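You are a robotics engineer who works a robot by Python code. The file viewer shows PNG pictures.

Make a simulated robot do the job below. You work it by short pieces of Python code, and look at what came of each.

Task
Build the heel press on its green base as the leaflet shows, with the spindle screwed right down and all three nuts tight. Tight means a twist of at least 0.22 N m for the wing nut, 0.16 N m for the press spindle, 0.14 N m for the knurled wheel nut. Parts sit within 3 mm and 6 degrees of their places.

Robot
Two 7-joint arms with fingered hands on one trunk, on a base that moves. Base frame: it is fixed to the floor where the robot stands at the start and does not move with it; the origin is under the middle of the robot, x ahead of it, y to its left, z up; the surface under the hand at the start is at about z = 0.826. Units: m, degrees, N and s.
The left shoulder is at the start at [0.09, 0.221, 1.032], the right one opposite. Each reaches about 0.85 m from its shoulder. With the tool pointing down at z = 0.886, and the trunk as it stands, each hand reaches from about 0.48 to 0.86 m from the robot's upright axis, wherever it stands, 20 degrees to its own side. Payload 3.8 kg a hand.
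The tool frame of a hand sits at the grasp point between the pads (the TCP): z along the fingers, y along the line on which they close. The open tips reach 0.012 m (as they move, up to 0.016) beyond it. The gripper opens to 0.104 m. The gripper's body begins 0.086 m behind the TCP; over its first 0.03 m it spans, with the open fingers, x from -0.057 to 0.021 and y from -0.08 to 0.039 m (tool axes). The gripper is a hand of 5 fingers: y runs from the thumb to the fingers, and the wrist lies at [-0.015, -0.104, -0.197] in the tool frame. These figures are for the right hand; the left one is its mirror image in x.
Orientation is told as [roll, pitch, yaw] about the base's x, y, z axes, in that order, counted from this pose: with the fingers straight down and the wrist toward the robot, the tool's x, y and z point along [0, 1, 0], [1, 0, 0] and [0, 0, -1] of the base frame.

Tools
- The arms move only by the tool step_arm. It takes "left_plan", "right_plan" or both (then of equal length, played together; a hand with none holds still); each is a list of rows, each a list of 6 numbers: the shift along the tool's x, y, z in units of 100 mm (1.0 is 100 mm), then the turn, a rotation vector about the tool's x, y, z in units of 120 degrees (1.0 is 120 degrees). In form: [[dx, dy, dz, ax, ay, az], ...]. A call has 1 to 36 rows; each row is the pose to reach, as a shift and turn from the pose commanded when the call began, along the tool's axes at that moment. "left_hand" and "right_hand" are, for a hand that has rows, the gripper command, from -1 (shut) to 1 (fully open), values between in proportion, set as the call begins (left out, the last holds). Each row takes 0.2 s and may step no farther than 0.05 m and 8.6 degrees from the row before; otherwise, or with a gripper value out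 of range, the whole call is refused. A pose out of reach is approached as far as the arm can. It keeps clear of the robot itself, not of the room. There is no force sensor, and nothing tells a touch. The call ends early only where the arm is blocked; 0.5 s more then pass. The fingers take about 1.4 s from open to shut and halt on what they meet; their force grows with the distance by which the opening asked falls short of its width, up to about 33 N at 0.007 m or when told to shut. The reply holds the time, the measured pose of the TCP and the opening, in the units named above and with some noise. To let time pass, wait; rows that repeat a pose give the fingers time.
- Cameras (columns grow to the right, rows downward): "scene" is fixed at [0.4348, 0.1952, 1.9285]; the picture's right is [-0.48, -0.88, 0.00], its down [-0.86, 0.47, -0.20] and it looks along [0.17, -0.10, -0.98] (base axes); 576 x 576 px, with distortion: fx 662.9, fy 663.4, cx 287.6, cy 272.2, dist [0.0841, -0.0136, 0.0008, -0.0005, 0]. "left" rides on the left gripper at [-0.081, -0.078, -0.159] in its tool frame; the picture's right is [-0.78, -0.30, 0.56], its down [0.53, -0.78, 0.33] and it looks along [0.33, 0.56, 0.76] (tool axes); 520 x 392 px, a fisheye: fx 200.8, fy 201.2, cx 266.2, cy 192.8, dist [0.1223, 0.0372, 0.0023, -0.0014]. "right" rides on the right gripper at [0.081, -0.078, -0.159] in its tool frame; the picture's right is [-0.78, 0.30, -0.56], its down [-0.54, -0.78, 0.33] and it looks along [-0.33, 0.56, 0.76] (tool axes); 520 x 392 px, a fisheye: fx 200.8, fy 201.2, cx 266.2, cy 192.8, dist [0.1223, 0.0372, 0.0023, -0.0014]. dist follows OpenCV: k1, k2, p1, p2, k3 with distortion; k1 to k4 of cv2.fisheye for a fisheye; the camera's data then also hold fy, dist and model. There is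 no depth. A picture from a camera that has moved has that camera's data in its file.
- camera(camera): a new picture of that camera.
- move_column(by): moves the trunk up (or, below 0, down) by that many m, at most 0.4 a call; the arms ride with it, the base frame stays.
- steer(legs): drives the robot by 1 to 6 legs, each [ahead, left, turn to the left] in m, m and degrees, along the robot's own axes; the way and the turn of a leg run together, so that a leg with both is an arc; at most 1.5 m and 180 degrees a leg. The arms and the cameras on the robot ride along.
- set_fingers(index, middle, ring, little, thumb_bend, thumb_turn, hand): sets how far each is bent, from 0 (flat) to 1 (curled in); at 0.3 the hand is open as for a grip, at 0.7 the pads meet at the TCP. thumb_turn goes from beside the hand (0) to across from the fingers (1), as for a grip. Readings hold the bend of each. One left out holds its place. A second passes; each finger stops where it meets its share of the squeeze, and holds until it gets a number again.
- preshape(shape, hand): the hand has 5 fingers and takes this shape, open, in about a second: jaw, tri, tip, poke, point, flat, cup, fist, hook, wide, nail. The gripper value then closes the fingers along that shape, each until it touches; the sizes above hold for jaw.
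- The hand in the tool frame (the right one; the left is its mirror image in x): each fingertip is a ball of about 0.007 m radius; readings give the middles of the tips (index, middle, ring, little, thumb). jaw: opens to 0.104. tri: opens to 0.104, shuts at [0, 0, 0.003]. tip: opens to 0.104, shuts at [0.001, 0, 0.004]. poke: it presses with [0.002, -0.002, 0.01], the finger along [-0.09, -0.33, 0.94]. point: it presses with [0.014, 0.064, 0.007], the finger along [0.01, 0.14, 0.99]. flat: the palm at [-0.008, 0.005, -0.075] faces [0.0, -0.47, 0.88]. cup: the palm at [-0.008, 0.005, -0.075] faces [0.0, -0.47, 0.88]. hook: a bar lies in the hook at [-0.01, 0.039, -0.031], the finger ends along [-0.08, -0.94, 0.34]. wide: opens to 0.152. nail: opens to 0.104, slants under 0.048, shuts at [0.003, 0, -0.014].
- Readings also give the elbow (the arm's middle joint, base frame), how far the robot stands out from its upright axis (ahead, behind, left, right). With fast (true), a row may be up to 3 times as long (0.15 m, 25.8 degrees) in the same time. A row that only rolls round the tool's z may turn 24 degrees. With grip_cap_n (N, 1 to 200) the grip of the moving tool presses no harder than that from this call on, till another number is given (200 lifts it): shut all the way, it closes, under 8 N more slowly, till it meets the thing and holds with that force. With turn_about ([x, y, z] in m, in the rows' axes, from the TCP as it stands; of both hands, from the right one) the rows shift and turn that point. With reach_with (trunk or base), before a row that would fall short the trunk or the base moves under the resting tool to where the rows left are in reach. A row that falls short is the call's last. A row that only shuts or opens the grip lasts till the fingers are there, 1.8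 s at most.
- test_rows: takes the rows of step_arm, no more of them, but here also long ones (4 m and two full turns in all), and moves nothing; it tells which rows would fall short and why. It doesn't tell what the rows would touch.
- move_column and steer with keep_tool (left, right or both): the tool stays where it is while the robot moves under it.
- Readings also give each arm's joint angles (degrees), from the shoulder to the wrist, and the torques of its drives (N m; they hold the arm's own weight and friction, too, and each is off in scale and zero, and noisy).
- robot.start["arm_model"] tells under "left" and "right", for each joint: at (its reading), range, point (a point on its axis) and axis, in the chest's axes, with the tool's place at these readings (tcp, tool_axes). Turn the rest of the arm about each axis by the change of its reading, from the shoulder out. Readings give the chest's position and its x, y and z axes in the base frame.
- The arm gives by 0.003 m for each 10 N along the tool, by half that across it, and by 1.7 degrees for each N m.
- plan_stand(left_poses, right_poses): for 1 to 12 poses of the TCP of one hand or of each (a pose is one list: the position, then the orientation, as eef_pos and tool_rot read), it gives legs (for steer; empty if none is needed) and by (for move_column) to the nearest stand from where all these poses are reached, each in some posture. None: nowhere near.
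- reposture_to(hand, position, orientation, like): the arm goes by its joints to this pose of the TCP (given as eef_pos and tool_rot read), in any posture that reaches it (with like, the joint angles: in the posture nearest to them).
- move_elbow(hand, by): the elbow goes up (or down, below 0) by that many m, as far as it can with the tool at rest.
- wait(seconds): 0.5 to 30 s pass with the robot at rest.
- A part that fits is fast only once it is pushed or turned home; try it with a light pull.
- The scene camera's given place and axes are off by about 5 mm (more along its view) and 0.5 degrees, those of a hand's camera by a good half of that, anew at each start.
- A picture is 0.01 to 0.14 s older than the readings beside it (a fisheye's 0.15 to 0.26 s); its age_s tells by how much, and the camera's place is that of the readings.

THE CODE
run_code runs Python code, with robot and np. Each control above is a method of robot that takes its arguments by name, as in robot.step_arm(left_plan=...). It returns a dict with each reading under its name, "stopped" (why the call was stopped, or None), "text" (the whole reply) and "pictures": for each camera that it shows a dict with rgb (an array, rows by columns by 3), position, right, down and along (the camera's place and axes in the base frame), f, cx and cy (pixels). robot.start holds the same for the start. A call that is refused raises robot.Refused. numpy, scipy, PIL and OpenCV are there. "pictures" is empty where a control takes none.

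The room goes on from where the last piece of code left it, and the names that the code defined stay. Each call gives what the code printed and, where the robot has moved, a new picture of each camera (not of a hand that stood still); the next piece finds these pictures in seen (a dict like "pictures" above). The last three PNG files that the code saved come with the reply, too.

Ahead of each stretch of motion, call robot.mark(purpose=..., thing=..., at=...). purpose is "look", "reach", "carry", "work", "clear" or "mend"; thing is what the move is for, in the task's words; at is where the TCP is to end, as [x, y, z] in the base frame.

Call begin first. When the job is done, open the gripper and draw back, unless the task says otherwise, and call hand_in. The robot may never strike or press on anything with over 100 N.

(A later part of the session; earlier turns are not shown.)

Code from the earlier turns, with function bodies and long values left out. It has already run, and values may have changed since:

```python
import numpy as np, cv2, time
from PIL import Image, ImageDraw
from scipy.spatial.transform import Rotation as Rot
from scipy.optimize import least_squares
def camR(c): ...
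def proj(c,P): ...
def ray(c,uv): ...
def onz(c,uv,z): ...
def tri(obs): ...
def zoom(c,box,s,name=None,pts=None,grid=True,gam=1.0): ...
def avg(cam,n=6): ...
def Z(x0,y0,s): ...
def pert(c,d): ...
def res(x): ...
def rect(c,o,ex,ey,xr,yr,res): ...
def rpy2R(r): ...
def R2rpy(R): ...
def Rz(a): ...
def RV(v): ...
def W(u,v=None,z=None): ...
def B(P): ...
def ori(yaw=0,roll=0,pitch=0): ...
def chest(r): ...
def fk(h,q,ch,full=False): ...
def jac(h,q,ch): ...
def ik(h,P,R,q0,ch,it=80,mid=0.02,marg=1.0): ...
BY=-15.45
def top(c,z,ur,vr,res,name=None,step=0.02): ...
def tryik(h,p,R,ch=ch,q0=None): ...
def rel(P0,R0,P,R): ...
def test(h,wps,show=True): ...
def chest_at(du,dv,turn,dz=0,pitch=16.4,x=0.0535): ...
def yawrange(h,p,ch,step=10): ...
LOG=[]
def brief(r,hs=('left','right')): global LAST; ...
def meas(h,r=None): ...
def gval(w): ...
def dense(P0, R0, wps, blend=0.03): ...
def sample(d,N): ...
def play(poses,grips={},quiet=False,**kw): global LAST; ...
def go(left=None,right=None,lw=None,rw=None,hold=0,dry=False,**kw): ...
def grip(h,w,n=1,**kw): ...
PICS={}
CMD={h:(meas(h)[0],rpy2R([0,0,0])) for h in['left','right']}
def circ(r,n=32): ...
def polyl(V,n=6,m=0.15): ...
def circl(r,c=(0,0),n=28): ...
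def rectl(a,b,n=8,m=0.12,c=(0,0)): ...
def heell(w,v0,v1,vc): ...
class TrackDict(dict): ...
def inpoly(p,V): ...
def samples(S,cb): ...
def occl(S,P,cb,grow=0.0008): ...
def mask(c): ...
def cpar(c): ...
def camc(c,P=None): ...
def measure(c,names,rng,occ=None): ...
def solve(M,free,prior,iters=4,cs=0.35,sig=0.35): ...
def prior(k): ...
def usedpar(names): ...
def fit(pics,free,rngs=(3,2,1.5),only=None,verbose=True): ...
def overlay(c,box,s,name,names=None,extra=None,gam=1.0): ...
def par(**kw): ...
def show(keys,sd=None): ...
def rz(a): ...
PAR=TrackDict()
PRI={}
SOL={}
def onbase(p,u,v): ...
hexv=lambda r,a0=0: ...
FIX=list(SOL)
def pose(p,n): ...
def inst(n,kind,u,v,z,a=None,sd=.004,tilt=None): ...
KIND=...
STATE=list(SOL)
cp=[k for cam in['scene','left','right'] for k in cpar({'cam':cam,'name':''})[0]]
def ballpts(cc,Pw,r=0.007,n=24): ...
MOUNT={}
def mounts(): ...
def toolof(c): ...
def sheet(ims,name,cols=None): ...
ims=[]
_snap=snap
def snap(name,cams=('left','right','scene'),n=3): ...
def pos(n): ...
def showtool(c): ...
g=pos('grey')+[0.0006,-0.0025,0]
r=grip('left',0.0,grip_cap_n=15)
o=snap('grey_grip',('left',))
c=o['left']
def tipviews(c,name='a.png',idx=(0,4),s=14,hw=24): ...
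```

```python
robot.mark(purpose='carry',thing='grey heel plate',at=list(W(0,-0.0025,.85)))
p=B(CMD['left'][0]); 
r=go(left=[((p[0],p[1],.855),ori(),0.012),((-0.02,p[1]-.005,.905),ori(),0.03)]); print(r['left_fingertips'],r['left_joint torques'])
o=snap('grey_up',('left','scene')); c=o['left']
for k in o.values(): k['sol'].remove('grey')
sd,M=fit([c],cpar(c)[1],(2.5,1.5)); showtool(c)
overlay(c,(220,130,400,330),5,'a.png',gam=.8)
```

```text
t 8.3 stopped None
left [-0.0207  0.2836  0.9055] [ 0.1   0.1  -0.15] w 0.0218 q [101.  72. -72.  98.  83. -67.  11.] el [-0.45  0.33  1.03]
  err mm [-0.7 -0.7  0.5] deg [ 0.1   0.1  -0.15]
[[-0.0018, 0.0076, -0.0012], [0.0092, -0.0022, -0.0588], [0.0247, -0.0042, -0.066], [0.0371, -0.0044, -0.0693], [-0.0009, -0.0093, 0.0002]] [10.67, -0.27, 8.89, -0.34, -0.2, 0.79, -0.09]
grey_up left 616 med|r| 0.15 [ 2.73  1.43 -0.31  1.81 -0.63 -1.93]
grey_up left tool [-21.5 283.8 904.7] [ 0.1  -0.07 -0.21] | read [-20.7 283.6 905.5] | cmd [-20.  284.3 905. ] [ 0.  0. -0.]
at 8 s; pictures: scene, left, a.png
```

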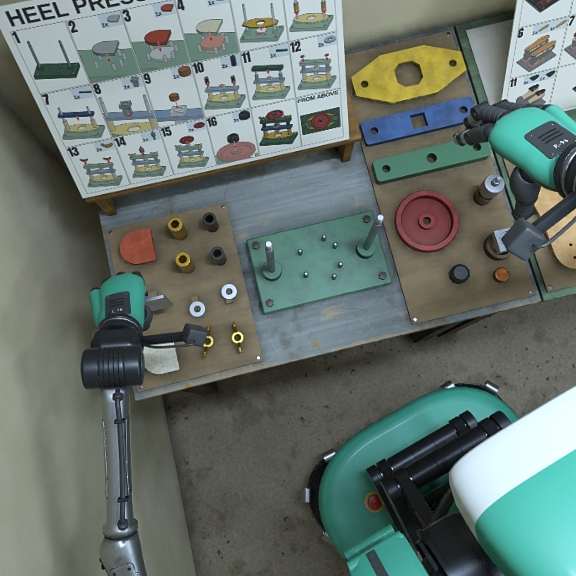

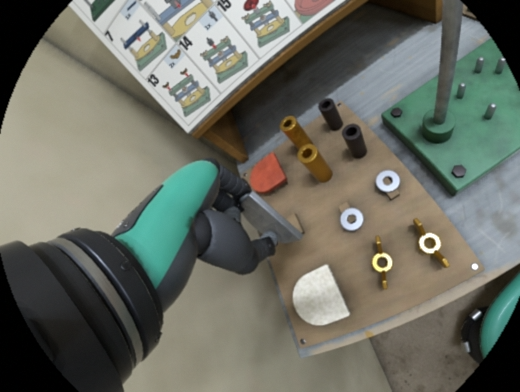

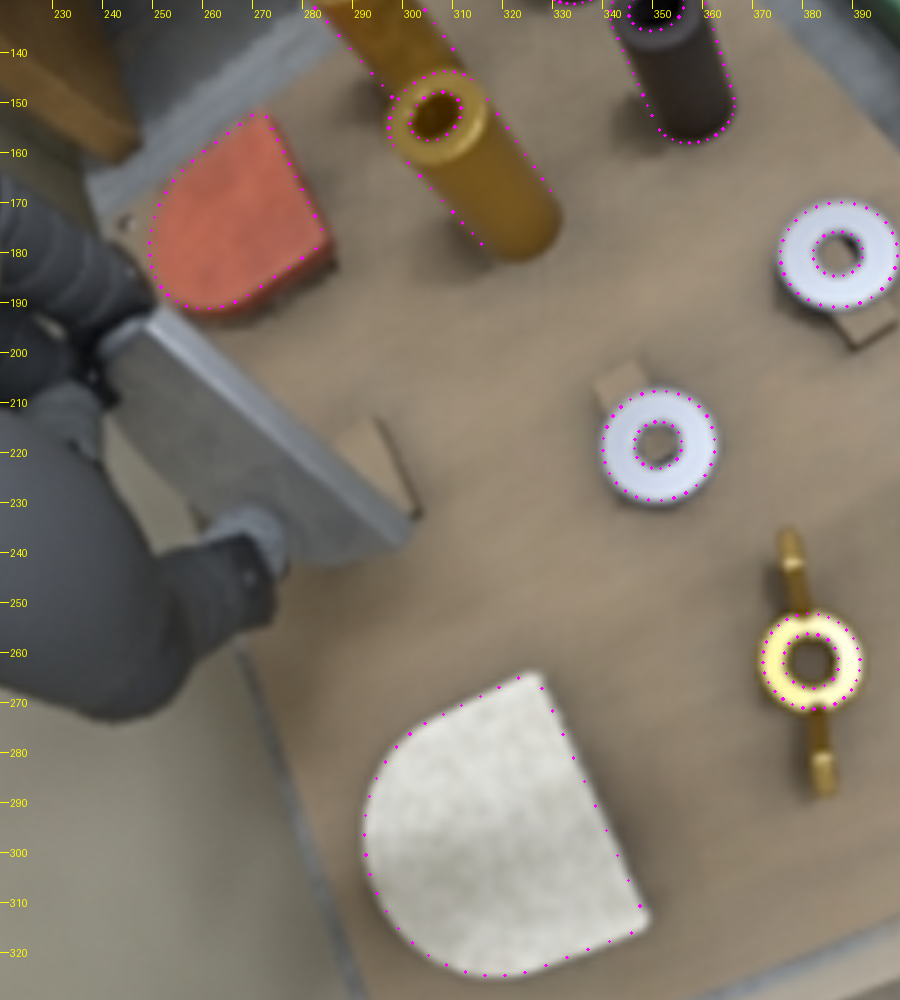

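```python
IMGSD=[0.0008,0.0015]
for k in list(PRI):
    if k.endswith(('_u','_v','_z')) or k in('zP','zB','zC','zT','zb'): PRI[k]=(PAR[k],0.05)
PRI['ps']=(0.08,0.0001); PRI['hs']=(0.08,0.0001)
inst('greyG','heel',*pos('grey'),a=0.,sd=0.02,tilt=0.3)
c=PICS['grey_grip','left']; c['sol']=[n if n!='grey' else 'greyG' for n in c['sol']]
ALL=[c for c in PICS.values() if not(c['cam']=='scene' and c['name']=='grey_up')]
ip=[k for c in ALL if c['cam']!='scene' for k in cpar(c)[1]]
KIND['brass']=lambda p:dict(z0=-p['hBr'],z1=0,out=circl(p['rBr']),r=p['rBr'],holes=[circl(p['iBr'],n=16)],sil=8,top=2,bot=1)
sd,M=fit(ALL,cp+ip+usedpar(STATE+['greyG']),(2,1.5,1.5))
show(cp,sd); show(['B_u','B_v','B_a','zP','zC','zT','bk1_z','hBk','br1_z','hBr','red_z','white_z','wa1_z','hw','hl']+usedpar(['greyG','grey']),sd)
for c in ALL:
    if c['cam']!='scene': showtool(c)
```

```text
start scene 1307 med|r| 0.13 [0 0 0 0 0 0]
start left 1180 med|r| 0.19 [-0.62  0.07  0.67  0.67 -1.29  0.8 ]
start right 1219 med|r| 0.19 [ 0.41 -0.45  0.04  0.24  0.37  0.23]
stand left 1158 med|r| 0.19 [ 0.22 -0.67 -0.11 -0.68  0.75  1.03]
stand right 1258 med|r| 0.17 [ 0.    0.25 -0.14  0.08 -0.36 -0.42]
stand scene 1265 med|r| 0.14 [0 0 0 0 0 0]
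hov_grey left 602 med|r| 0.11 [-1.17 -0.23  0.75 -0.23  2.27 -0.03]
grey_grip left 541 med|r| 0.12 [ 0.06 -0.15 -1.09 -1.57 -0.19 -0.86]
grey_up left 641 med|r| 0.12 [ 1.72  1.04 -0.23  2.09 -0.77 -1.27]
scene.c0 0.45±1.42; scene.c1 4.03±1.54; scene.c2 9.91±1.52; scene.c3 3.83±0.87; scene.c4 -0.03±0.76; scene.c5 6.83±2.48; left.c0 1.33±1.34; left.c1 0.44±1.39; left.c2 -0.03±1.40; left.c3 3.18±1.61; left.c4 8.50±1.15; left.c5 -3.58±2.08; right.c0 2.60±1.33; right.c1 -1.29±1.33; right.c2 -0.68±1.35; right.c3 3.46±1.90; right.c4 0.07±1.43; right.c5 -2.04±2.16
B_u -0.41±1.30; B_v -0.26±1.32; B_a 0.09±0.15; zP 838.76±1.47; zC 859.06±1.47; zT 1027.17±1.43; bk1_z 868.31±1.46; hBk 45.57±0.17; br1_z 882.98±1.46; hBr 59.56±0.23; red_z 838.11±1.48; white_z 836.63±1.47; wa1_z 832.94±1.50; hw 28.83±0.05; hl 27.80±0.05; greyG_a 0.21±1.88; greyG_tx 1.46±2.41; greyG_ty -1.44±5.78; greyG_u 1.79±4.16; greyG_v 290.43±2.91; greyG_z 834.05±8.21; grey_a 0.17±0.32; grey_u 1.66±1.56; grey_v 289.81±1.38; grey_z 834.70±1.51; hc -1.32±0.29; hl 27.80±0.05; hw 28.83±0.05
start left tool [-264.6  266.9 1189.6] [ 0.07 -0.11 15.43] | read [-264.8  266.5 1189.5] | cmd [-20.  284.3 905. ] [ 0.  0. -0.]
start right tool [-105.9 -178.1 1207.4] [-0.01 -0.13 15.44] | read [-106.4 -178.1 1207. ] | cmd [ -30.  -179.  1206.8] [ 0.    0.   15.45]
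stand left tool [-189.8  267.4 1189.8] [ 0.04 -0.08 15.44] | read [-191.4  265.8 1189.1] | cmd [-20.  284.3 905. ] [ 0.  0. -0.]
stand right tool [ -30.5 -177.6 1207.4] [-0.04 -0.06 15.43] | read [ -30.  -179.  1206.8] | cmd [ -30.  -179.  1206.8] [ 0.    0.   15.45]
hov_grey left tool [  4.  291.4 886. ] [-0.1  -0.07  0.2 ] | read [  2.8 290.1 886.2] | cmd [-20.  284.3 905. ] [ 0.  0. -0.]
grey_grip left tool [  1.1 288.2 839. ] [-0.01 -0.45 -0.31] | read [  1.3 287.1 839. ] | cmd [-20.  284.3 905. ] [ 0.  0. -0.]
grey_up left tool [-20.8 284.4 905.4] [ 0.13 -0.07 -0.24] | read [-20.7 283.6 905.5] | cmd [-20.  284.3 905. ] [ 0.  0. -0.]
at 8 s; pictures: none, as the robot has not moved
```

```python
PRI['bk1_z']=(0.8705,0.0007)
for k in list(PRI):
    if k in('zN','zS'): PAR[k]+=0.0065; PRI[k]=(PAR[k],0.004)
sd,M=fit(ALL,cp+ip+usedpar(STATE+['greyG']),(1.5,),verbose=False)
show(cp); show(['B_u','B_v','B_a','zP','zC','zT','bk1_z','br1_z','red_z','white_z','grey_z','wa1_z'])
c=PICS['grey_up','left']; cs=PICS['grey_up','scene']
sheet([zoom(c,(225,175,325,280),9,gam=.8),zoom(cs,(115,265,190,345),11,gam=.8)],'a.png')
tipviews(PICS['hov_grey','left'],'b.png',s=10,hw=20)
```

```text
scene.c0 0.43; scene.c1 3.91; scene.c2 8.59; scene.c3 4.16; scene.c4 0.04; scene.c5 6.68; left.c0 0.50; left.c1 -0.21; left.c2 -1.19; left.c3 3.22; left.c4 8.56; left.c5 -3.84; right.c0 3.39; right.c1 -1.83; right.c2 -1.76; right.c3 3.62; right.c4 0.32; right.c5 -2.17
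B_u -0.30; B_v -0.32; B_a 0.09; zP 840.53; zC 860.85; zT 1028.95; bk1_z 870.10; br1_z 884.73; red_z 839.86; white_z 838.35; grey_z 836.44; wa1_z 834.70
tip 0 [ 50.5 291.6 882.1]
tip 4 [-44.2 291.8 883.3]
at 8 s; pictures: a.png, b.png
```

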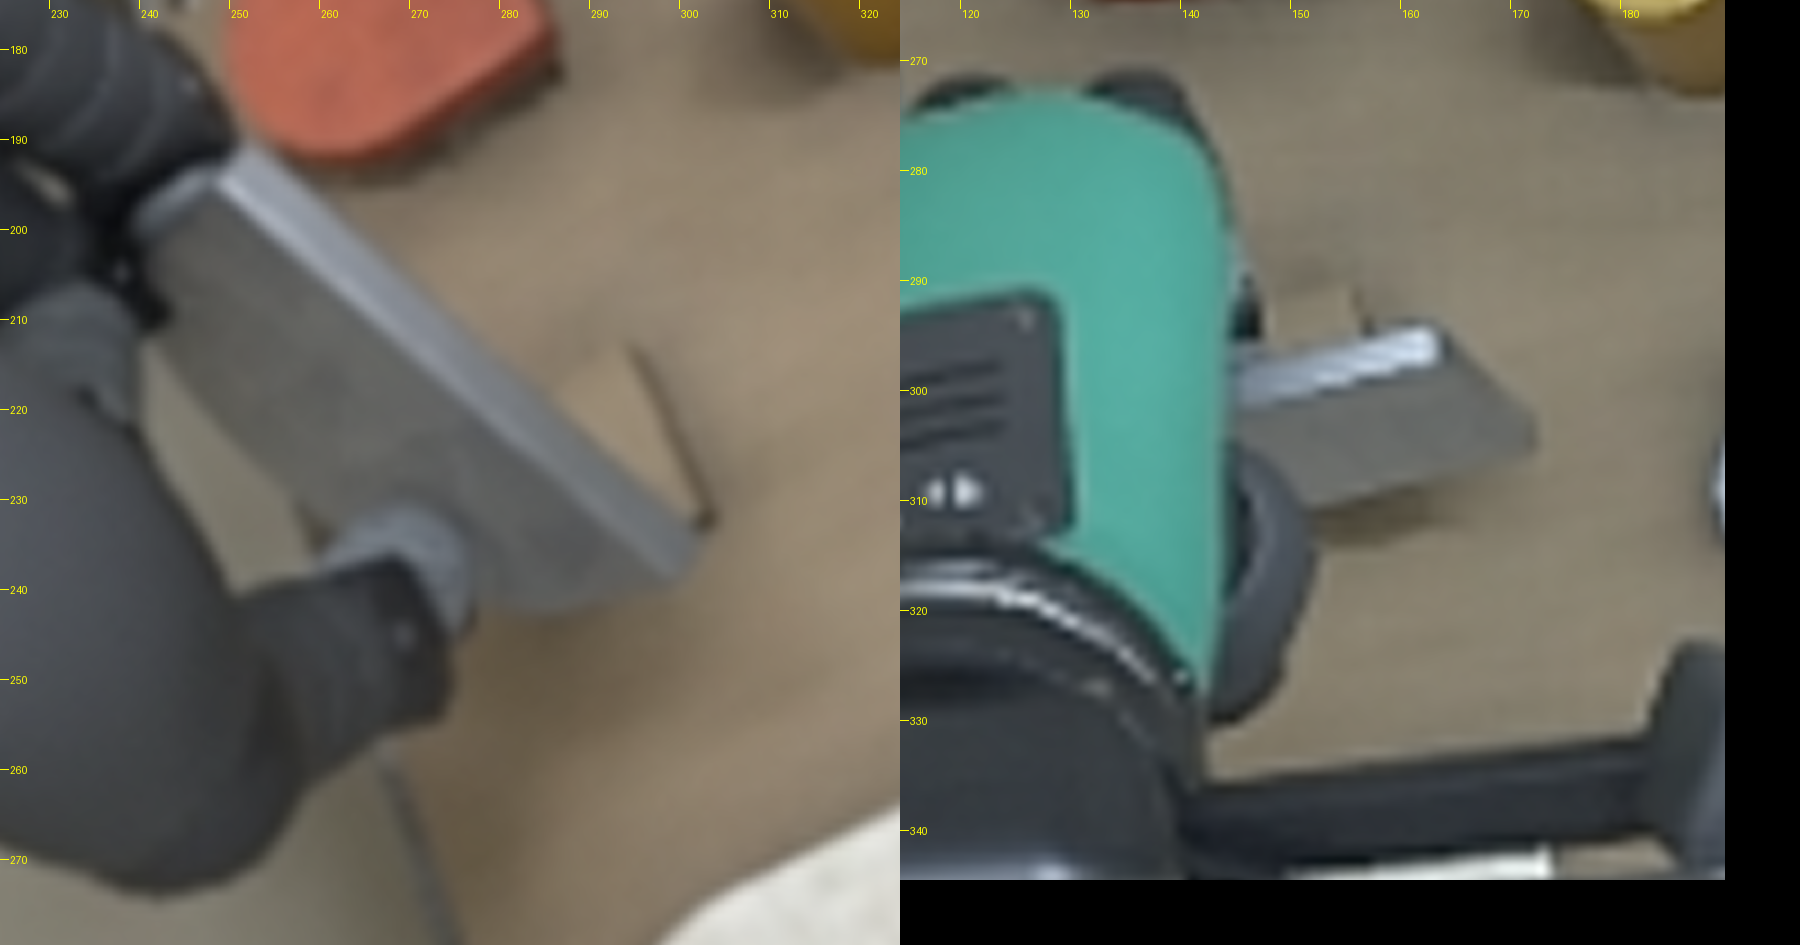

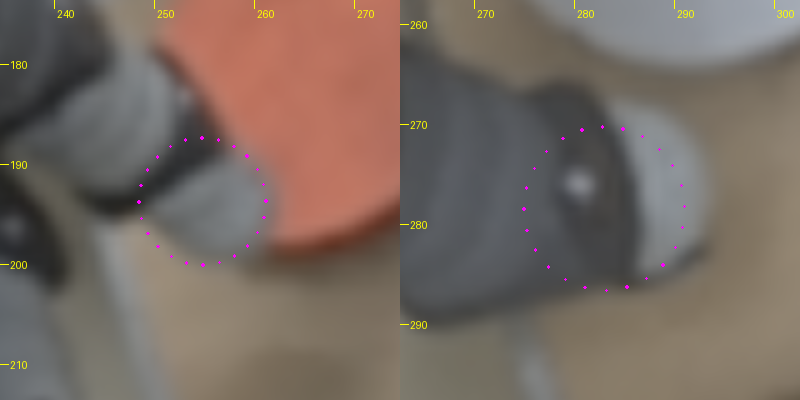

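```python
c=PICS['grey_up','left']; cs=PICS['grey_up','scene']; cc=camc(c); ccs=camc(cs)
zl=Z(225,175,9); zs=Z(115,265,11)
for nm,a1,a2 in [('top corner front',(222,180),(1437-900,362)),('top corner back',(252,145),(1437-900,326)),('low corner front',(672,585),(1538-900,452))]:
    P,e=tri([(cc,zl(*a1)),(ccs,zs(*a2))]); print(nm,B(P)*1000,e)
P,R=toolof(c); print('tool',B(P)*1000)
for uv in [(628,343),(705,520)]: print('block',B(onz(cc,zl(*uv),0.8315))*1000)
print('block scene',B(onz(ccs,zs(1352-900,285),0.8315))*1000,B(onz(ccs,zs(1262-900,300),0.8315))*1000)
par(gt=(0.005,.002))
KIND['heel2']=lambda p:dict(z0=-p['gt'],z1=0,out=heell(p['hw'],-p['hl'],p['hl'],p['hc']),bot=1)
inst('greyH','heel2',B(P)[0]-0.003,B(P)[1]+0.0025,B(P)[2]-0.002,a=0.,sd=.01,tilt=.3); PAR['greyH_ty']=-np.pi/2; PRI['greyH_ty']=(-np.pi/2,.3); PRI['greyH_a']=(0,.3)
for k in(c,cs): k['sol']=[n for n in k['sol'] if n!='greyH']+['greyH']
sheet([overlay(c,(225,175,325,280),7,None,['greyH'],gam=.8),overlay(cs,(115,265,190,345),9,None,['greyH'],gam=.8)],'a.png')
```

```text
top corner front [-31.9283 244.9821 980.7832] [array([ 2.85, -5.27]), array([-1.7 ,  1.78])]
top corner back [-25.842  245.2122 974.2887] [array([ 2.98, -5.05]), array([-1.85,  1.77])]
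low corner front [-41.2334 246.3273 917.991 ] [array([  1.96, -13.13]), array([-2.79,  6.45])]
tool [-20.7733 284.3762 905.4699]
block [ 15.5828 273.3132 831.5   ]
block [-14.3131 273.6199 831.5   ]
block scene [ 15.775  273.9012 831.5   ] [ 16.7267 287.4514 831.5   ]
at 8 s; pictures: a.png
```

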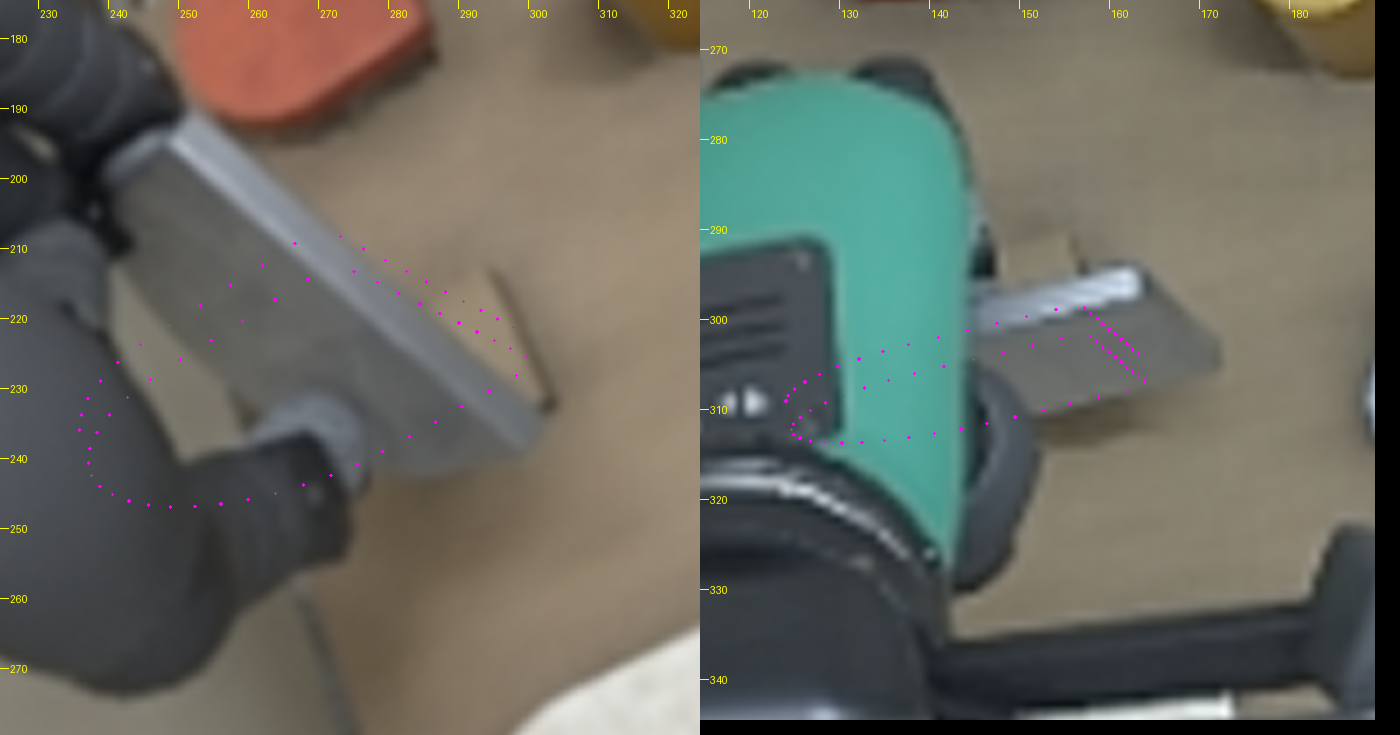

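```python
print(c['age_s'],cs['age_s'])
robot.mark(purpose='mend',thing='grey heel plate',at=list(CMD['left'][0]))
r=robot.wait(seconds=0.5); brief(r,['left']); print(r['left_fingertips'],r['left_bend'],r['left_joint torques'])
o=snap('grey_up2',('left','scene')); c=o['left']; cs=o['scene']
for k in o.values(): k['sol'].remove('grey')
sd,M=fit([c],cpar(c)[1],(2.5,1.5)); showtool(c)
sheet([zoom(c,(225,175,325,280),8,gam=.8),zoom(cs,(115,265,190,345),10,gam=.8)],'a.png')
```

```text
0.188 0.104
t 8.8 stopped None
left [-0.0206  0.2838  0.9051] [ 0.1   0.1  -0.15] w 0.0139 q [101.  72. -72.  98.  83. -67.  11.] el [-0.44  0.33  1.03]
[[-0.0027, 0.0078, 0.0024], [0.0092, -0.0022, -0.0588], [0.0247, -0.0042, -0.066], [0.0371, -0.0044, -0.0693], [-0.0007, -0.0078, 0.0012]] [0.71, 1.0, 1.0, 1.0, 0.66, 1.0] [10.23, -0.62, 8.95, 0.1, -0.16, 0.82, -0.06]
grey_up2 left 640 med|r| 0.12 [ 0.83  0.39 -0.57  1.6   1.38 -0.93]
grey_up2 left tool [-20.3 284.5 905.8] [ 0.02  0.06 -0.29] | read [-20.6 283.8 905.1] | cmd [-20.  284.3 905. ] [ 0.  0. -0.]
at 9 s; pictures: scene, left, a.png
```

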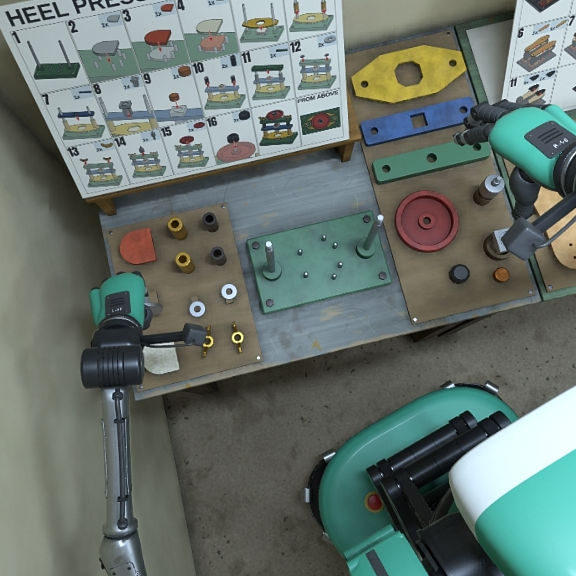

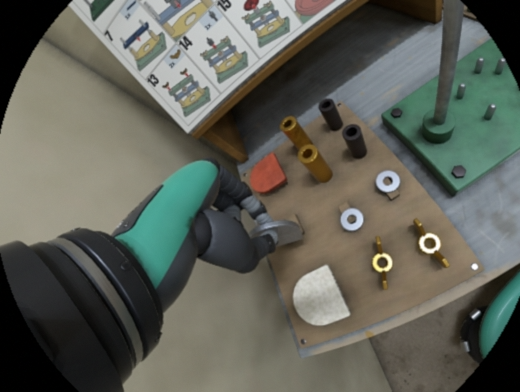

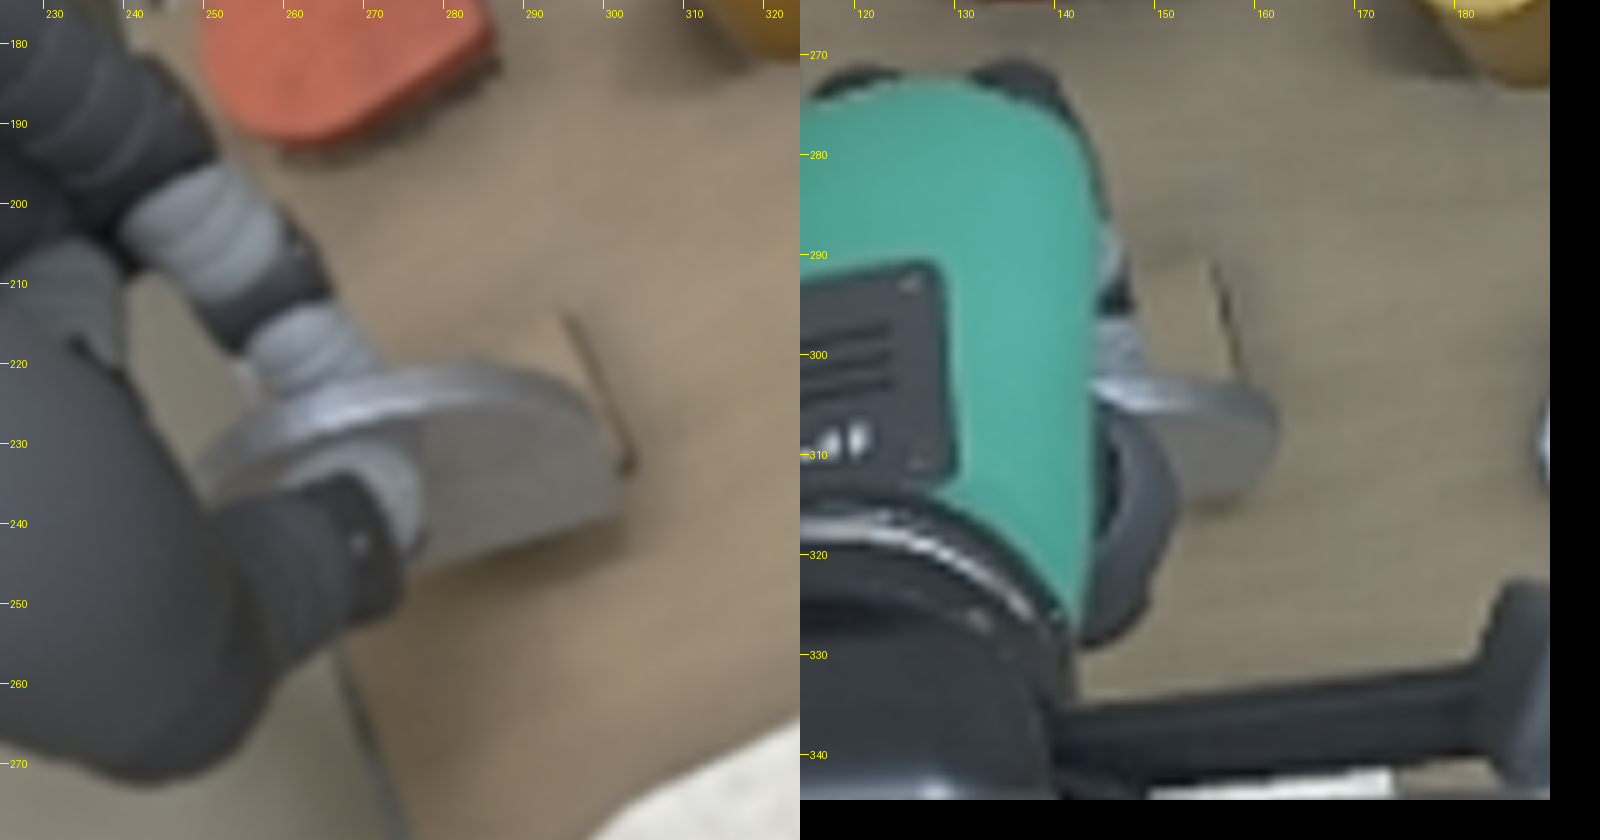

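```python
def inst6(n,kind,o,Rb,sd=.01,sr=.3):
    par(**{n+'_u':(o[0],sd),n+'_v':(o[1],sd),n+'_z':(o[2],sd),n+'_tx':(0.,sr),n+'_ty':(0.,sr),n+'_a':(0.,sr)})
    SOL[n]=lambda p:dict(o=np.array([p[n+'_u'],p[n+'_v'],p[n+'_z']]),R=Rot.from_rotvec([p[n+'_tx'],p[n+'_ty'],p[n+'_a']]).as_matrix()@Rb,**KIND[kind](p))
def pk(n): return [k for k in(n+'_u',n+'_v',n+'_z',n+'_tx',n+'_ty',n+'_a') if k in PAR]
cc=camc(c); ccs=camc(cs); zl=Z(225,175,8); zs=Z(115,265,10)
# front-face outline points, by hand
ptsL=[zl(*q) for q in[(215,495),(260,455),(330,425),(400,405),(470,398),(540,412),(590,445),(622,505),(560,528),(490,549),(425,570)]]
ptsS=[zs(x-800,y) for x,y in[(1095,395),(1150,409),(1210,408),(1255,413),(1278,440),(1255,490),(1200,507)]]
Rb=np.array([[0,0,-1],[-1,0,0],[0,1,0.]])
V=heell(PAR['hw'],-PAR['hl'],PAR['hl'],PAR['hc'])[2]; V=np.vstack([V[i]+(V[(i+1)%len(V)]-V[i])*np.linspace(0,1,60,endpoint=False)[:,None] for i in range(len(V))]); V3=np.c_[V,np.zeros(len(V))]
Pt=B(toolof(c)[0])
def f(x):
    R=Rot.from_rotvec(x[3:]).as_matrix()@Rb; Q=W(V3@R.T+x[:3]); out=[]
    for cam,pp in((cc,ptsL),(ccs,ptsS)):
        uv=proj(cam,Q); out+= [np.linalg.norm(uv-np.array(q),axis=1).min() for q in pp]
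    out.append((R[:,2]@(Pt+[0,0.001,-0.002]-x[:3])+0.0025)/0.001)
    return np.array(out)
best=None
for a in(-.5,-.2,0,.2,.5):
  for yw in(-.4,0,.4):
    s_=least_squares(f,np.r_[Pt+[-.003,0,-.02],a,0,yw],x_scale=[.01]*3+[.3]*3)
    if best is None or s_.cost<best.cost: best=s_
print(best.x,best.cost,np.round(best.fun,1)); Rb2=Rot.from_rotvec(best.x[3:]).as_matrix()@Rb; print(Rb2)
inst6('greyH','heel2',best.x[:3],Rb2)
sheet([overlay(c,(225,175,325,280),7,None,['greyH'],gam=.8),overlay(cs,(115,265,190,345),9,None,['greyH'],gam=.8)],'a.png')
```

```text
[-0.0232  0.2898  0.8861  0.3205  0.0645 -0.0702] 5.211653805203698 [1.3 0.1 0.1 0.4 0.3 0.8 0.7 0.2 0.4 0.7 0.7 1.8 0.  0.2 0.5 0.1 0.3 1.5 0.7]
[[-0.0792  0.0521 -0.9955]
 [-0.9467 -0.3168  0.0587]
 [-0.3123  0.9471  0.0744]]
at 9 s; pictures: a.png
```

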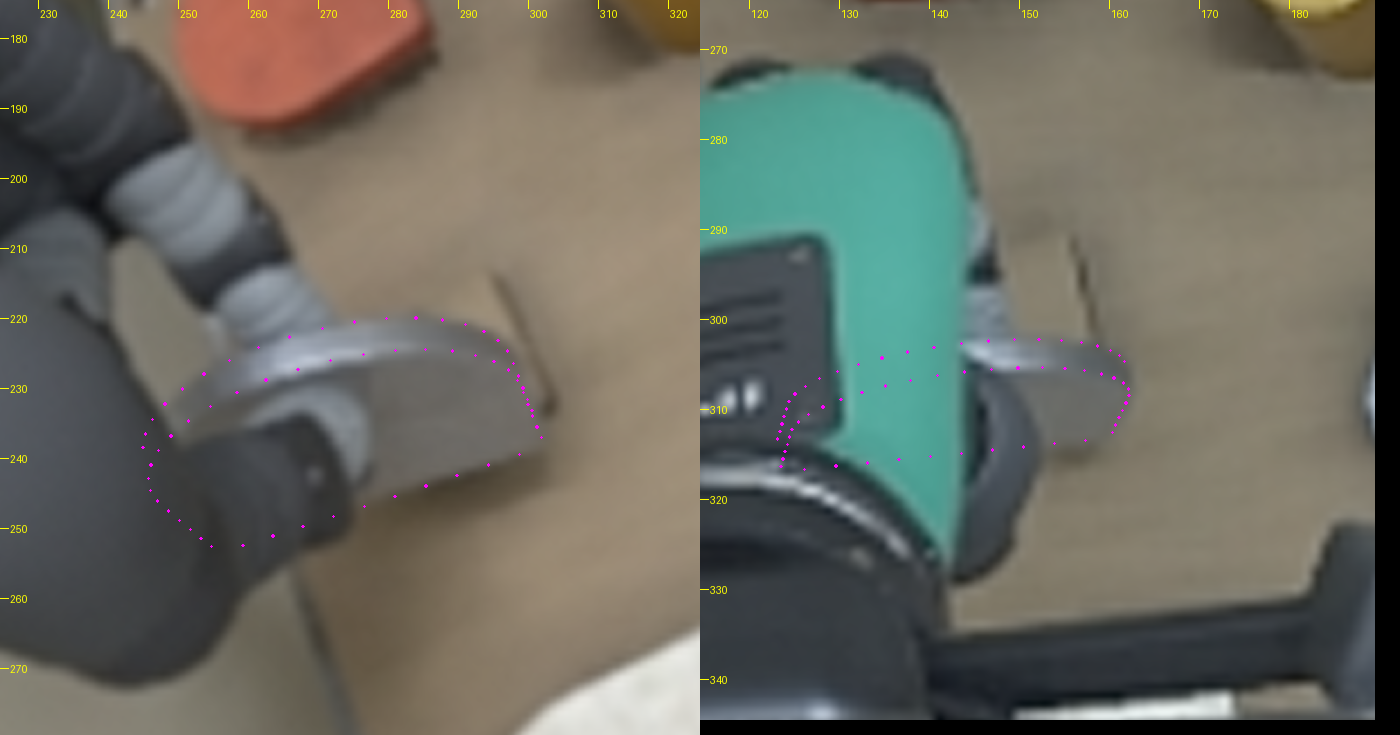

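```python
def brot(v): return Rz(BY)@RV(v)@Rz(-BY)   # a turn about the bench axes
def setcmd(c):
    P,R=toolof(c); P2,R2=c['tool']; h=c['cam']
    CMD[h]=((P+P2)/2, Rot.from_matrix([R,R2]).mean().as_matrix())
Rl=brot([-30,0,0])@ori(90)
wp=[((0.001,.286,.893),Rl,0.02)]
ps=go(left=wp,dry=True)
q=LAST['left_joint angles']
for P,R in ps['left']:
    q,ep,er=ik('left',P,R,q,chest(LAST),mid=0); pts=fk('left',q,chest(LAST),True)[2]
    print(np.round(q),round(ep,4),np.round(B(pts[3]),2),np.round(B(pts[5]),2))
```

```text
14 rows; every row is in reach
left fingertips at the last pose, as now bent (base frame): [[0.701, 0.315, 0.887], [0.697, 0.338, 0.945], [0.682, 0.344, 0.952], [0.671, 0.349, 0.956], [0.697, 0.302, 0.896]]
[101.  71. -72.  98.  82. -68.  15.] 0.0 [-0.44  0.33  1.03] [-0.12  0.3   1.1 ]
[102.  69. -73.  97.  79. -71.  22.] 0.0 [-0.43  0.33  1.03] [-0.12  0.29  1.1 ]
[103.  68. -73.  96.  77. -74.  31.] 0.0 [-0.43  0.33  1.03] [-0.11  0.29  1.11]
[104.  66. -74.  94.  76. -77.  38.] 0.0 [-0.42  0.32  1.03] [-0.1   0.28  1.11]
[104.  64. -74.  92.  75. -81.  45.] 0.0 [-0.41  0.32  1.03] [-0.09  0.28  1.11]
[105.  62. -75.  90.  74. -84.  52.] 0.0 [-0.4   0.32  1.03] [-0.08  0.28  1.11]
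[105.  60. -75.  88.  74. -88.  59.] 0.0 [-0.39  0.31  1.03] [-0.07  0.28  1.11]
[106.  58. -75.  85.  74. -91.  65.] 0.0 [-0.38  0.31  1.04] [-0.06  0.28  1.12]
[106.  56. -75.  82.  74. -94.  71.] 0.0 [-0.37  0.31  1.04] [-0.05  0.28  1.12]
[107.  54. -76.  79.  75. -97.  77.] 0.0 [-0.36  0.3   1.04] [-0.04  0.28  1.12]
[ 107.   52.  -76.   75.   76. -100.   83.] 0.0 [-0.35  0.3   1.04] [-0.03  0.29  1.12]
[ 107.   50.  -76.   72.   77. -102.   88.] 0.0 [-0.34  0.29  1.04] [-0.02  0.29  1.12]
[ 107.   49.  -76.   70.   77. -104.   92.] 0.0 [-0.34  0.29  1.04] [-0.02  0.29  1.12]
[ 107.   48.  -76.   69.   78. -104.   93.] 0.0 [-0.33  0.29  1.04] [-0.01  0.29  1.12]
at 9 s; pictures: scene
```

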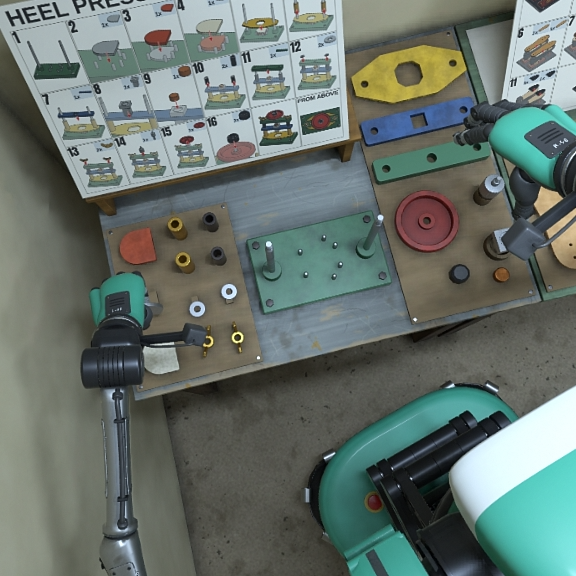

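```python
robot.mark(purpose='mend',thing='grey heel plate',at=list(W(0.001,.286,.886)))
r=go(left=[((0.001,.286,.886),Rl,0.02)],hold=2); print(r['left_fingertips'])
def loc(c,skip=(),rngs=(3,2,1.5)):
    sd,M=fit([c],cpar(c)[1],rngs,only=[n for n in c['sol'] if n not in skip]); showtool(c); return sd
STATE.remove('grey')
o=snap('grey_turn',('left','scene')); c=o['left']; cs=o['scene']; loc(c)
sheet([zoom(c,(225,175,335,285),8,gam=.8),zoom(cs,(115,265,190,345),10,gam=.8)],'a.png')
```

```text
t 12.1 stopped None
left [-0.0008  0.285   0.8855] [ 0.1  29.8  89.65] w 0.013 q [ 106.   49.  -76.   70.   78. -104.   93.] el [-0.34  0.29  1.04]
  err mm [-1.8 -1.  -0.5] deg [ 0.2   0.09 -0.4 ]
[[-0.0007, 0.008, 0.002], [0.0092, -0.0022, -0.0588], [0.0247, -0.0042, -0.066], [0.0371, -0.0044, -0.0693], [-0.0007, -0.0078, 0.0012]]
grey_turn left 544 med|r| 0.20 [ 1.2  -0.86 -1.81  1.67 -0.5  -0.76]
grey_turn left tool [  0.9 287.  886.8] [ 0.12 29.48 89.53] | read [ -0.8 285.  885.5] | cmd [  1. 286. 886.] [ 0. 30. 90.]
at 12 s; pictures: scene, left, a.png
```

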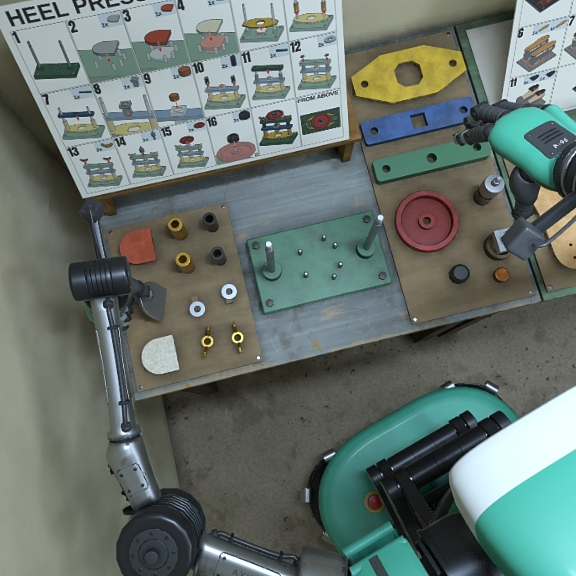

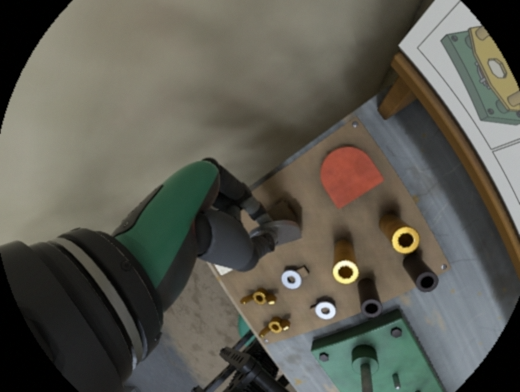

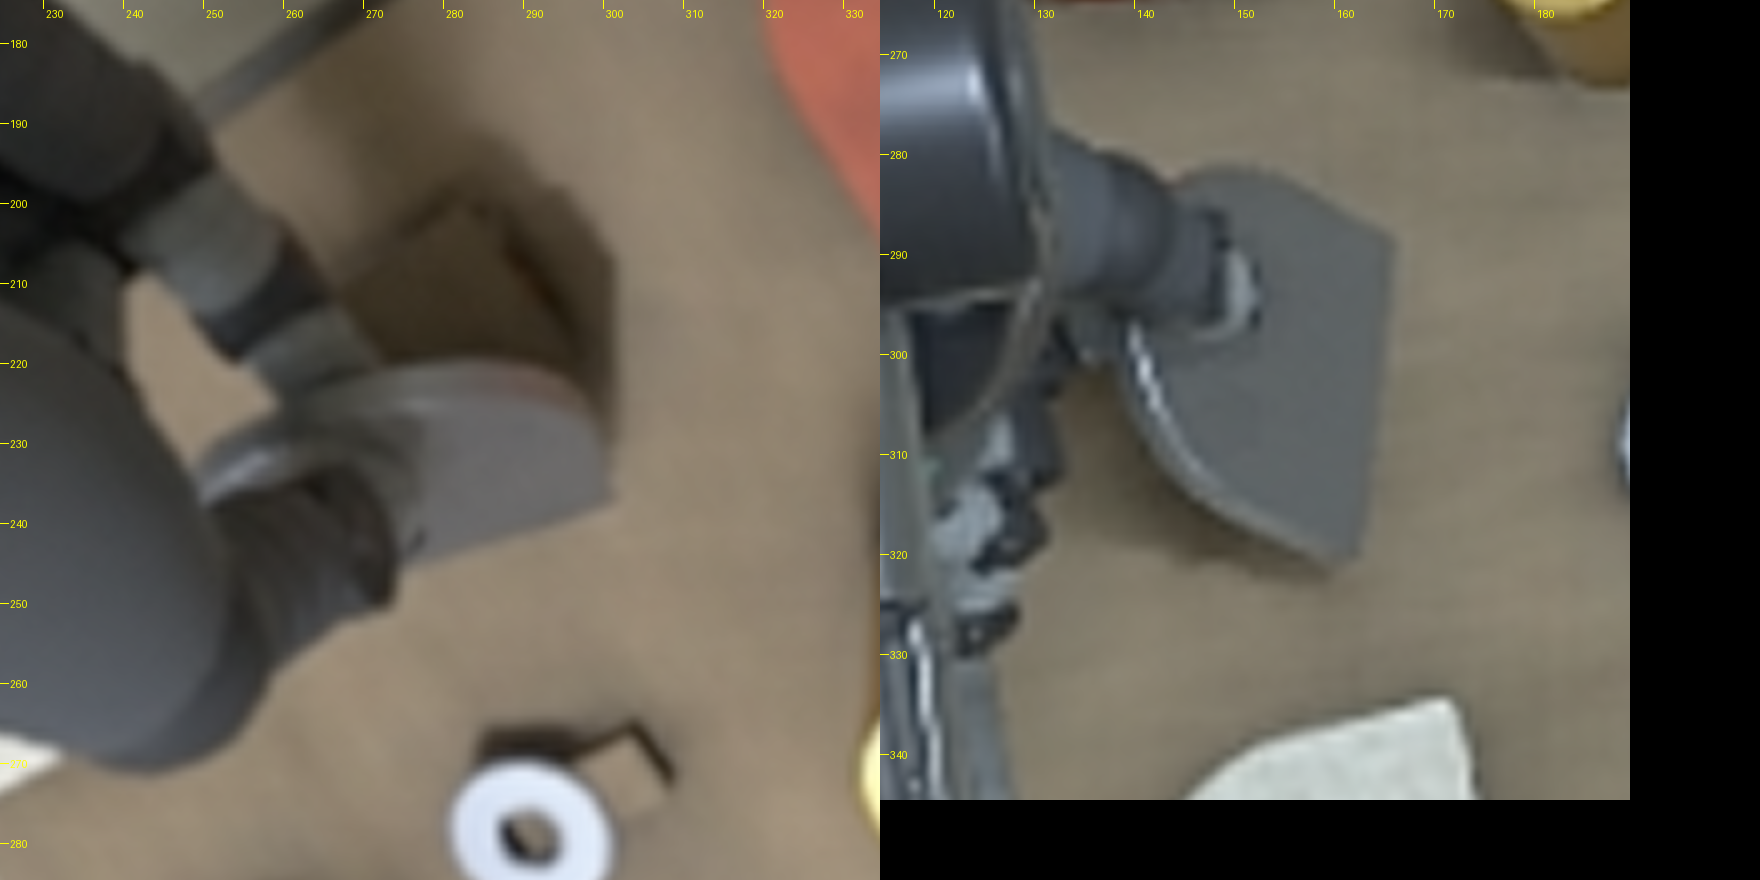

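```python
def Tb(P,R): T=np.eye(4); T[:3,:3]=Rz(-BY)@R; T[:3,3]=B(P); return T
def Tsol(n): S=SOL[n](PAR); T=np.eye(4); T[:3,:3]=S['R']; T[:3,3]=S['o']; return T
def wpT(T,step=0.02): return (T[:3,3],Rz(BY)@T[:3,:3],step)
def calib(pics,extra=[],rngs=(1.5,1.5),verbose=False):
    ns=sorted(set(sum([c['sol'] for c in pics],[])))
    return fit(pics,cp+[k for c in pics if c['cam']!='scene' for k in cpar(c)[1]]+usedpar(ns),rngs,verbose=verbose)[0]
ALL+=[PICS['grey_up2','left'],c]; PICS['grey_up2','left']['sol'].remove('greyH') if 'greyH' in PICS['grey_up2','left']['sol'] else 0
sd=calib(ALL); show(cp,sd); show(['B_u','B_v','B_a','zP','zC','zT','bk1_z','br1_z','red_z','white_z','grey_z','grey_u','grey_v','wa1_z']); showtool(c)
Th=np.linalg.inv(Tb(*toolof(PICS['grey_up2','left'])))@Tsol('greyH')
Tn=Tb(*toolof(c))@Th; inst6('greyH2','heel2',Tn[:3,3],Tn[:3,:3],sd=.003,sr=.1)
for k in(c,cs): k['sol']=k['sol']+['greyH2']
cs['mask']=np.zeros((576,576),bool); cs['mask'][:300,:153]=True; cs['mask'][:,:139]=True
sd,M=fit([c,cs],pk('greyH2'),(3,2,1.5),only=['greyH2']); show(pk('greyH2'),sd)
T=Tsol('greyH2'); print(T)
for x in(1,-1): print('corner',(T@[x*PAR['hw'],-PAR['hl'],-.005,1])[:3]*1000)
sheet([overlay(c,(225,175,335,285),6,None,['greyH2'],gam=.8),overlay(cs,(115,265,190,345),8,None,['greyH2'],gam=.8)],'a.png')
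for k in(c,cs): k['sol'].remove('greyH2')
```

```text
scene.c0 1.72±0.88; scene.c1 4.24±1.11; scene.c2 8.73±1.09; scene.c3 4.03±0.85; scene.c4 -0.19±0.65; scene.c5 5.31±1.81; left.c0 1.80±0.67; left.c1 0.16±0.60; left.c2 -2.04±0.68; left.c3 3.12±1.18; left.c4 8.19±0.84; left.c5 -5.16±1.60; right.c0 3.82±0.95; right.c1 -0.70±0.93; right.c2 -1.59±0.97; right.c3 4.47±1.65; right.c4 -0.20±1.29; right.c5 -3.12±1.76
B_u -0.85; B_v -1.25; B_a 0.17; zP 840.29; zC 860.66; zT 1028.65; bk1_z 870.19; br1_z 884.38; red_z 839.85; white_z 838.26; grey_z 836.25; grey_u 0.74; grey_v 288.74; wa1_z 834.66
grey_turn left tool [ -1.1 287.2 886.1] [ 0.19 29.53 89.54] | read [ -0.8 285.  885.5] | cmd [  1. 286. 886.] [ 0. 30. 90.]
grey_turn left 29 med|r| 0.24 [-0.05 -0.25 -0.46  0.54 -0.96  0.03]
grey_turn scene 41 med|r| 0.14 [0 0 0 0 0 0]
greyH2_u -5.08±0.19; greyH2_v 274.93±0.10; greyH2_z 868.70±0.56; greyH2_tx 2.48±0.31; greyH2_ty 8.41±0.60; greyH2_a -6.60±0.56
[[ 0.9345  0.347  -0.0797 -0.0051]
 [-0.2553  0.497  -0.8293  0.2749]
 [-0.2482  0.7953  0.553   0.8687]
 [ 0.      0.      0.      1.    ]]
corner [ 12.6037 257.9184 836.6901]
corner [-41.2488 272.6288 850.9932]
at 12 s; pictures: a.png
```

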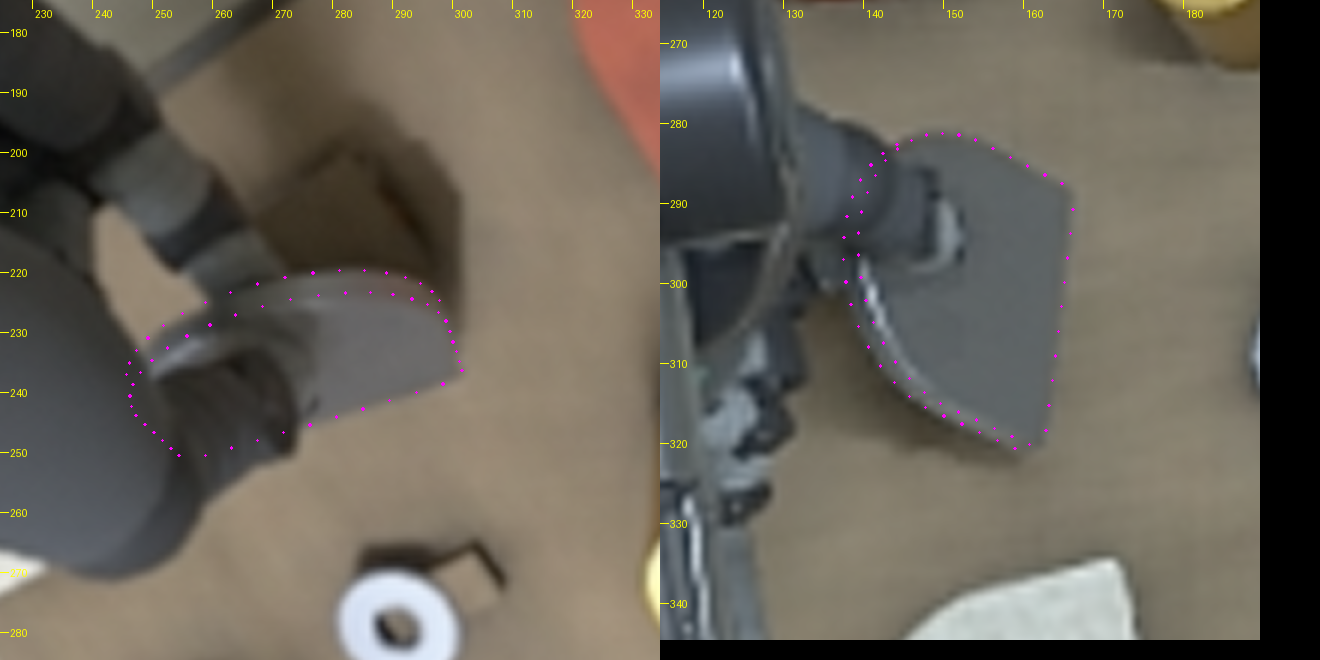

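```python
setcmd(c)
Th=np.linalg.inv(Tb(*toolof(c)))@Tsol('greyH2')
Tt=np.eye(4); Tt[:3,:3]=RV([52,0,0]); Tt[:3,3]=np.array([0.0007,0.263,0.826])-Tt[:3,:3]@[0,-PAR['hl'],-.005]
Tg=Tt@np.linalg.inv(Th); w=wpT(Tg,0.01); print(w[0],R2rpy(w[1])-[0,0,BY])
go(left=[w],dry=True)
robot.mark(purpose='mend',thing='grey heel plate',at=list(W(w[0])))
r=go(left=[w]); print(r['left_joint torques'])
r=go(left=[(w[0]+[0,0.006,0.001],w[1],0.0012)],lw=0.08,grip_cap_n=5); print(r['left_fingertips'])
```

```text
[-0.003   0.29    0.8672] [-15.8468  35.3532  96.5621]
5 rows; every row is in reach
left fingertips at the last pose, as now bent (base frame): [[0.699, 0.319, 0.861], [0.677, 0.347, 0.913], [0.66, 0.349, 0.916], [0.647, 0.351, 0.917], [0.697, 0.306, 0.872]]
t 13.4 stopped None
left [-0.0013  0.2904  0.8672] [-15.8   35.8   96.85] w 0.0129 q [100.  62. -74.  86.  81. -89. 113.] el [-0.4   0.32  1.02]
  err mm [ 1.7  0.5 -0. ] deg [-0.45 -0.01  0.26]
[12.27, -0.01, 8.62, 0.44, -0.09, 0.38, -0.12]
t 15.1 stopped None
left [-0.0026  0.296   0.8667] [-15.9   35.9   96.75] w 0.0798 q [100.  62. -73.  85.  81. -89. 112.] el [-0.4   0.32  1.02]
  err mm [ 0.4  0.1 -1.5] deg [-0.54 -0.11  0.22]
[[-0.0005, 0.0474, 0.0037], [0.0094, -0.0041, -0.0467], [0.0256, -0.0055, -0.0572], [0.0357, -0.0079, -0.0621], [-0.0001, -0.0485, 0.0032]]
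at 15 s; pictures: scene, left
```

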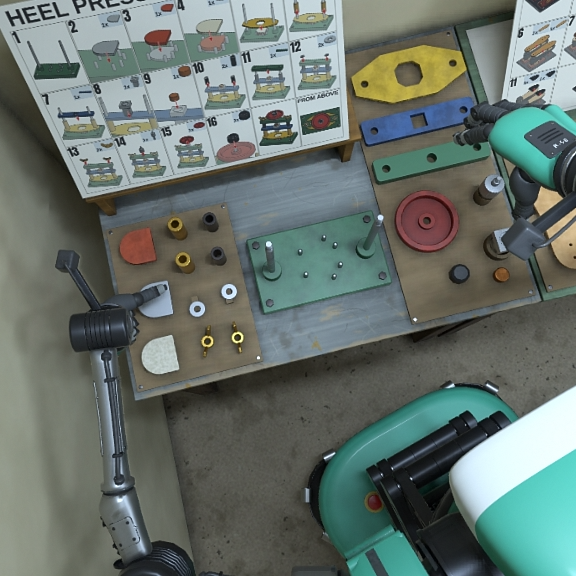

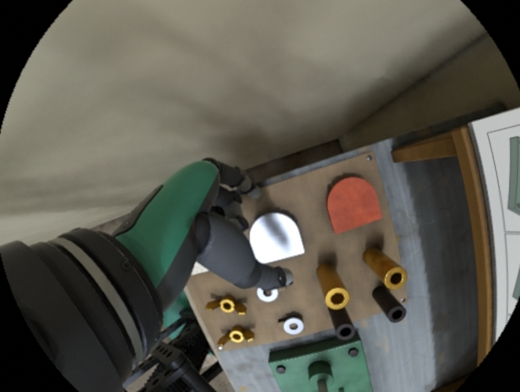

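```python
o=snap('grey_laid',('left','scene')); c=o['left']; cs=o['scene']; loc(c)
inst('grey2','heel',*pos('grey'),a=0.,sd=.01); PRI['grey2_a']=(0,.3); PRI['grey2_z']=(PAR['grey_z'],.001)
for k in(c,cs): k['sol']=k['sol']+['grey2']
sd,M=fit([c,cs],pk('grey2'),(5,3,2,1.5),only=['grey2']); show(pk('grey2'),sd)
sheet([overlay(c,(235,190,325,280),6,None,['grey2'],gam=.8),overlay(cs,(115,265,190,345),7,None,['grey2'],gam=.8)],'a.png')
ALL.append(c); STATE.append('grey2')
```

```text
grey_laid left 511 med|r| 0.15 [-0.21  0.55  1.07  0.42 -2.61  0.7 ]
grey_laid left tool [ -3.8 296.6 867.3] [-15.63  35.7   96.78] | read [ -2.6 296.  866.7] | cmd [ -3.  296.  868.2] [-15.85  35.35  96.56]
grey_laid left 17 med|r| 0.32 [-0.21  0.55  1.07  0.42 -2.61  0.7 ]
grey_laid scene 6 med|r| 0.44 [0 0 0 0 0 0]
grey2_u -1.59±0.38; grey2_v 285.90±0.45; grey2_z 836.83±0.91; grey2_a -0.35±1.43
at 15 s; pictures: a.png
```

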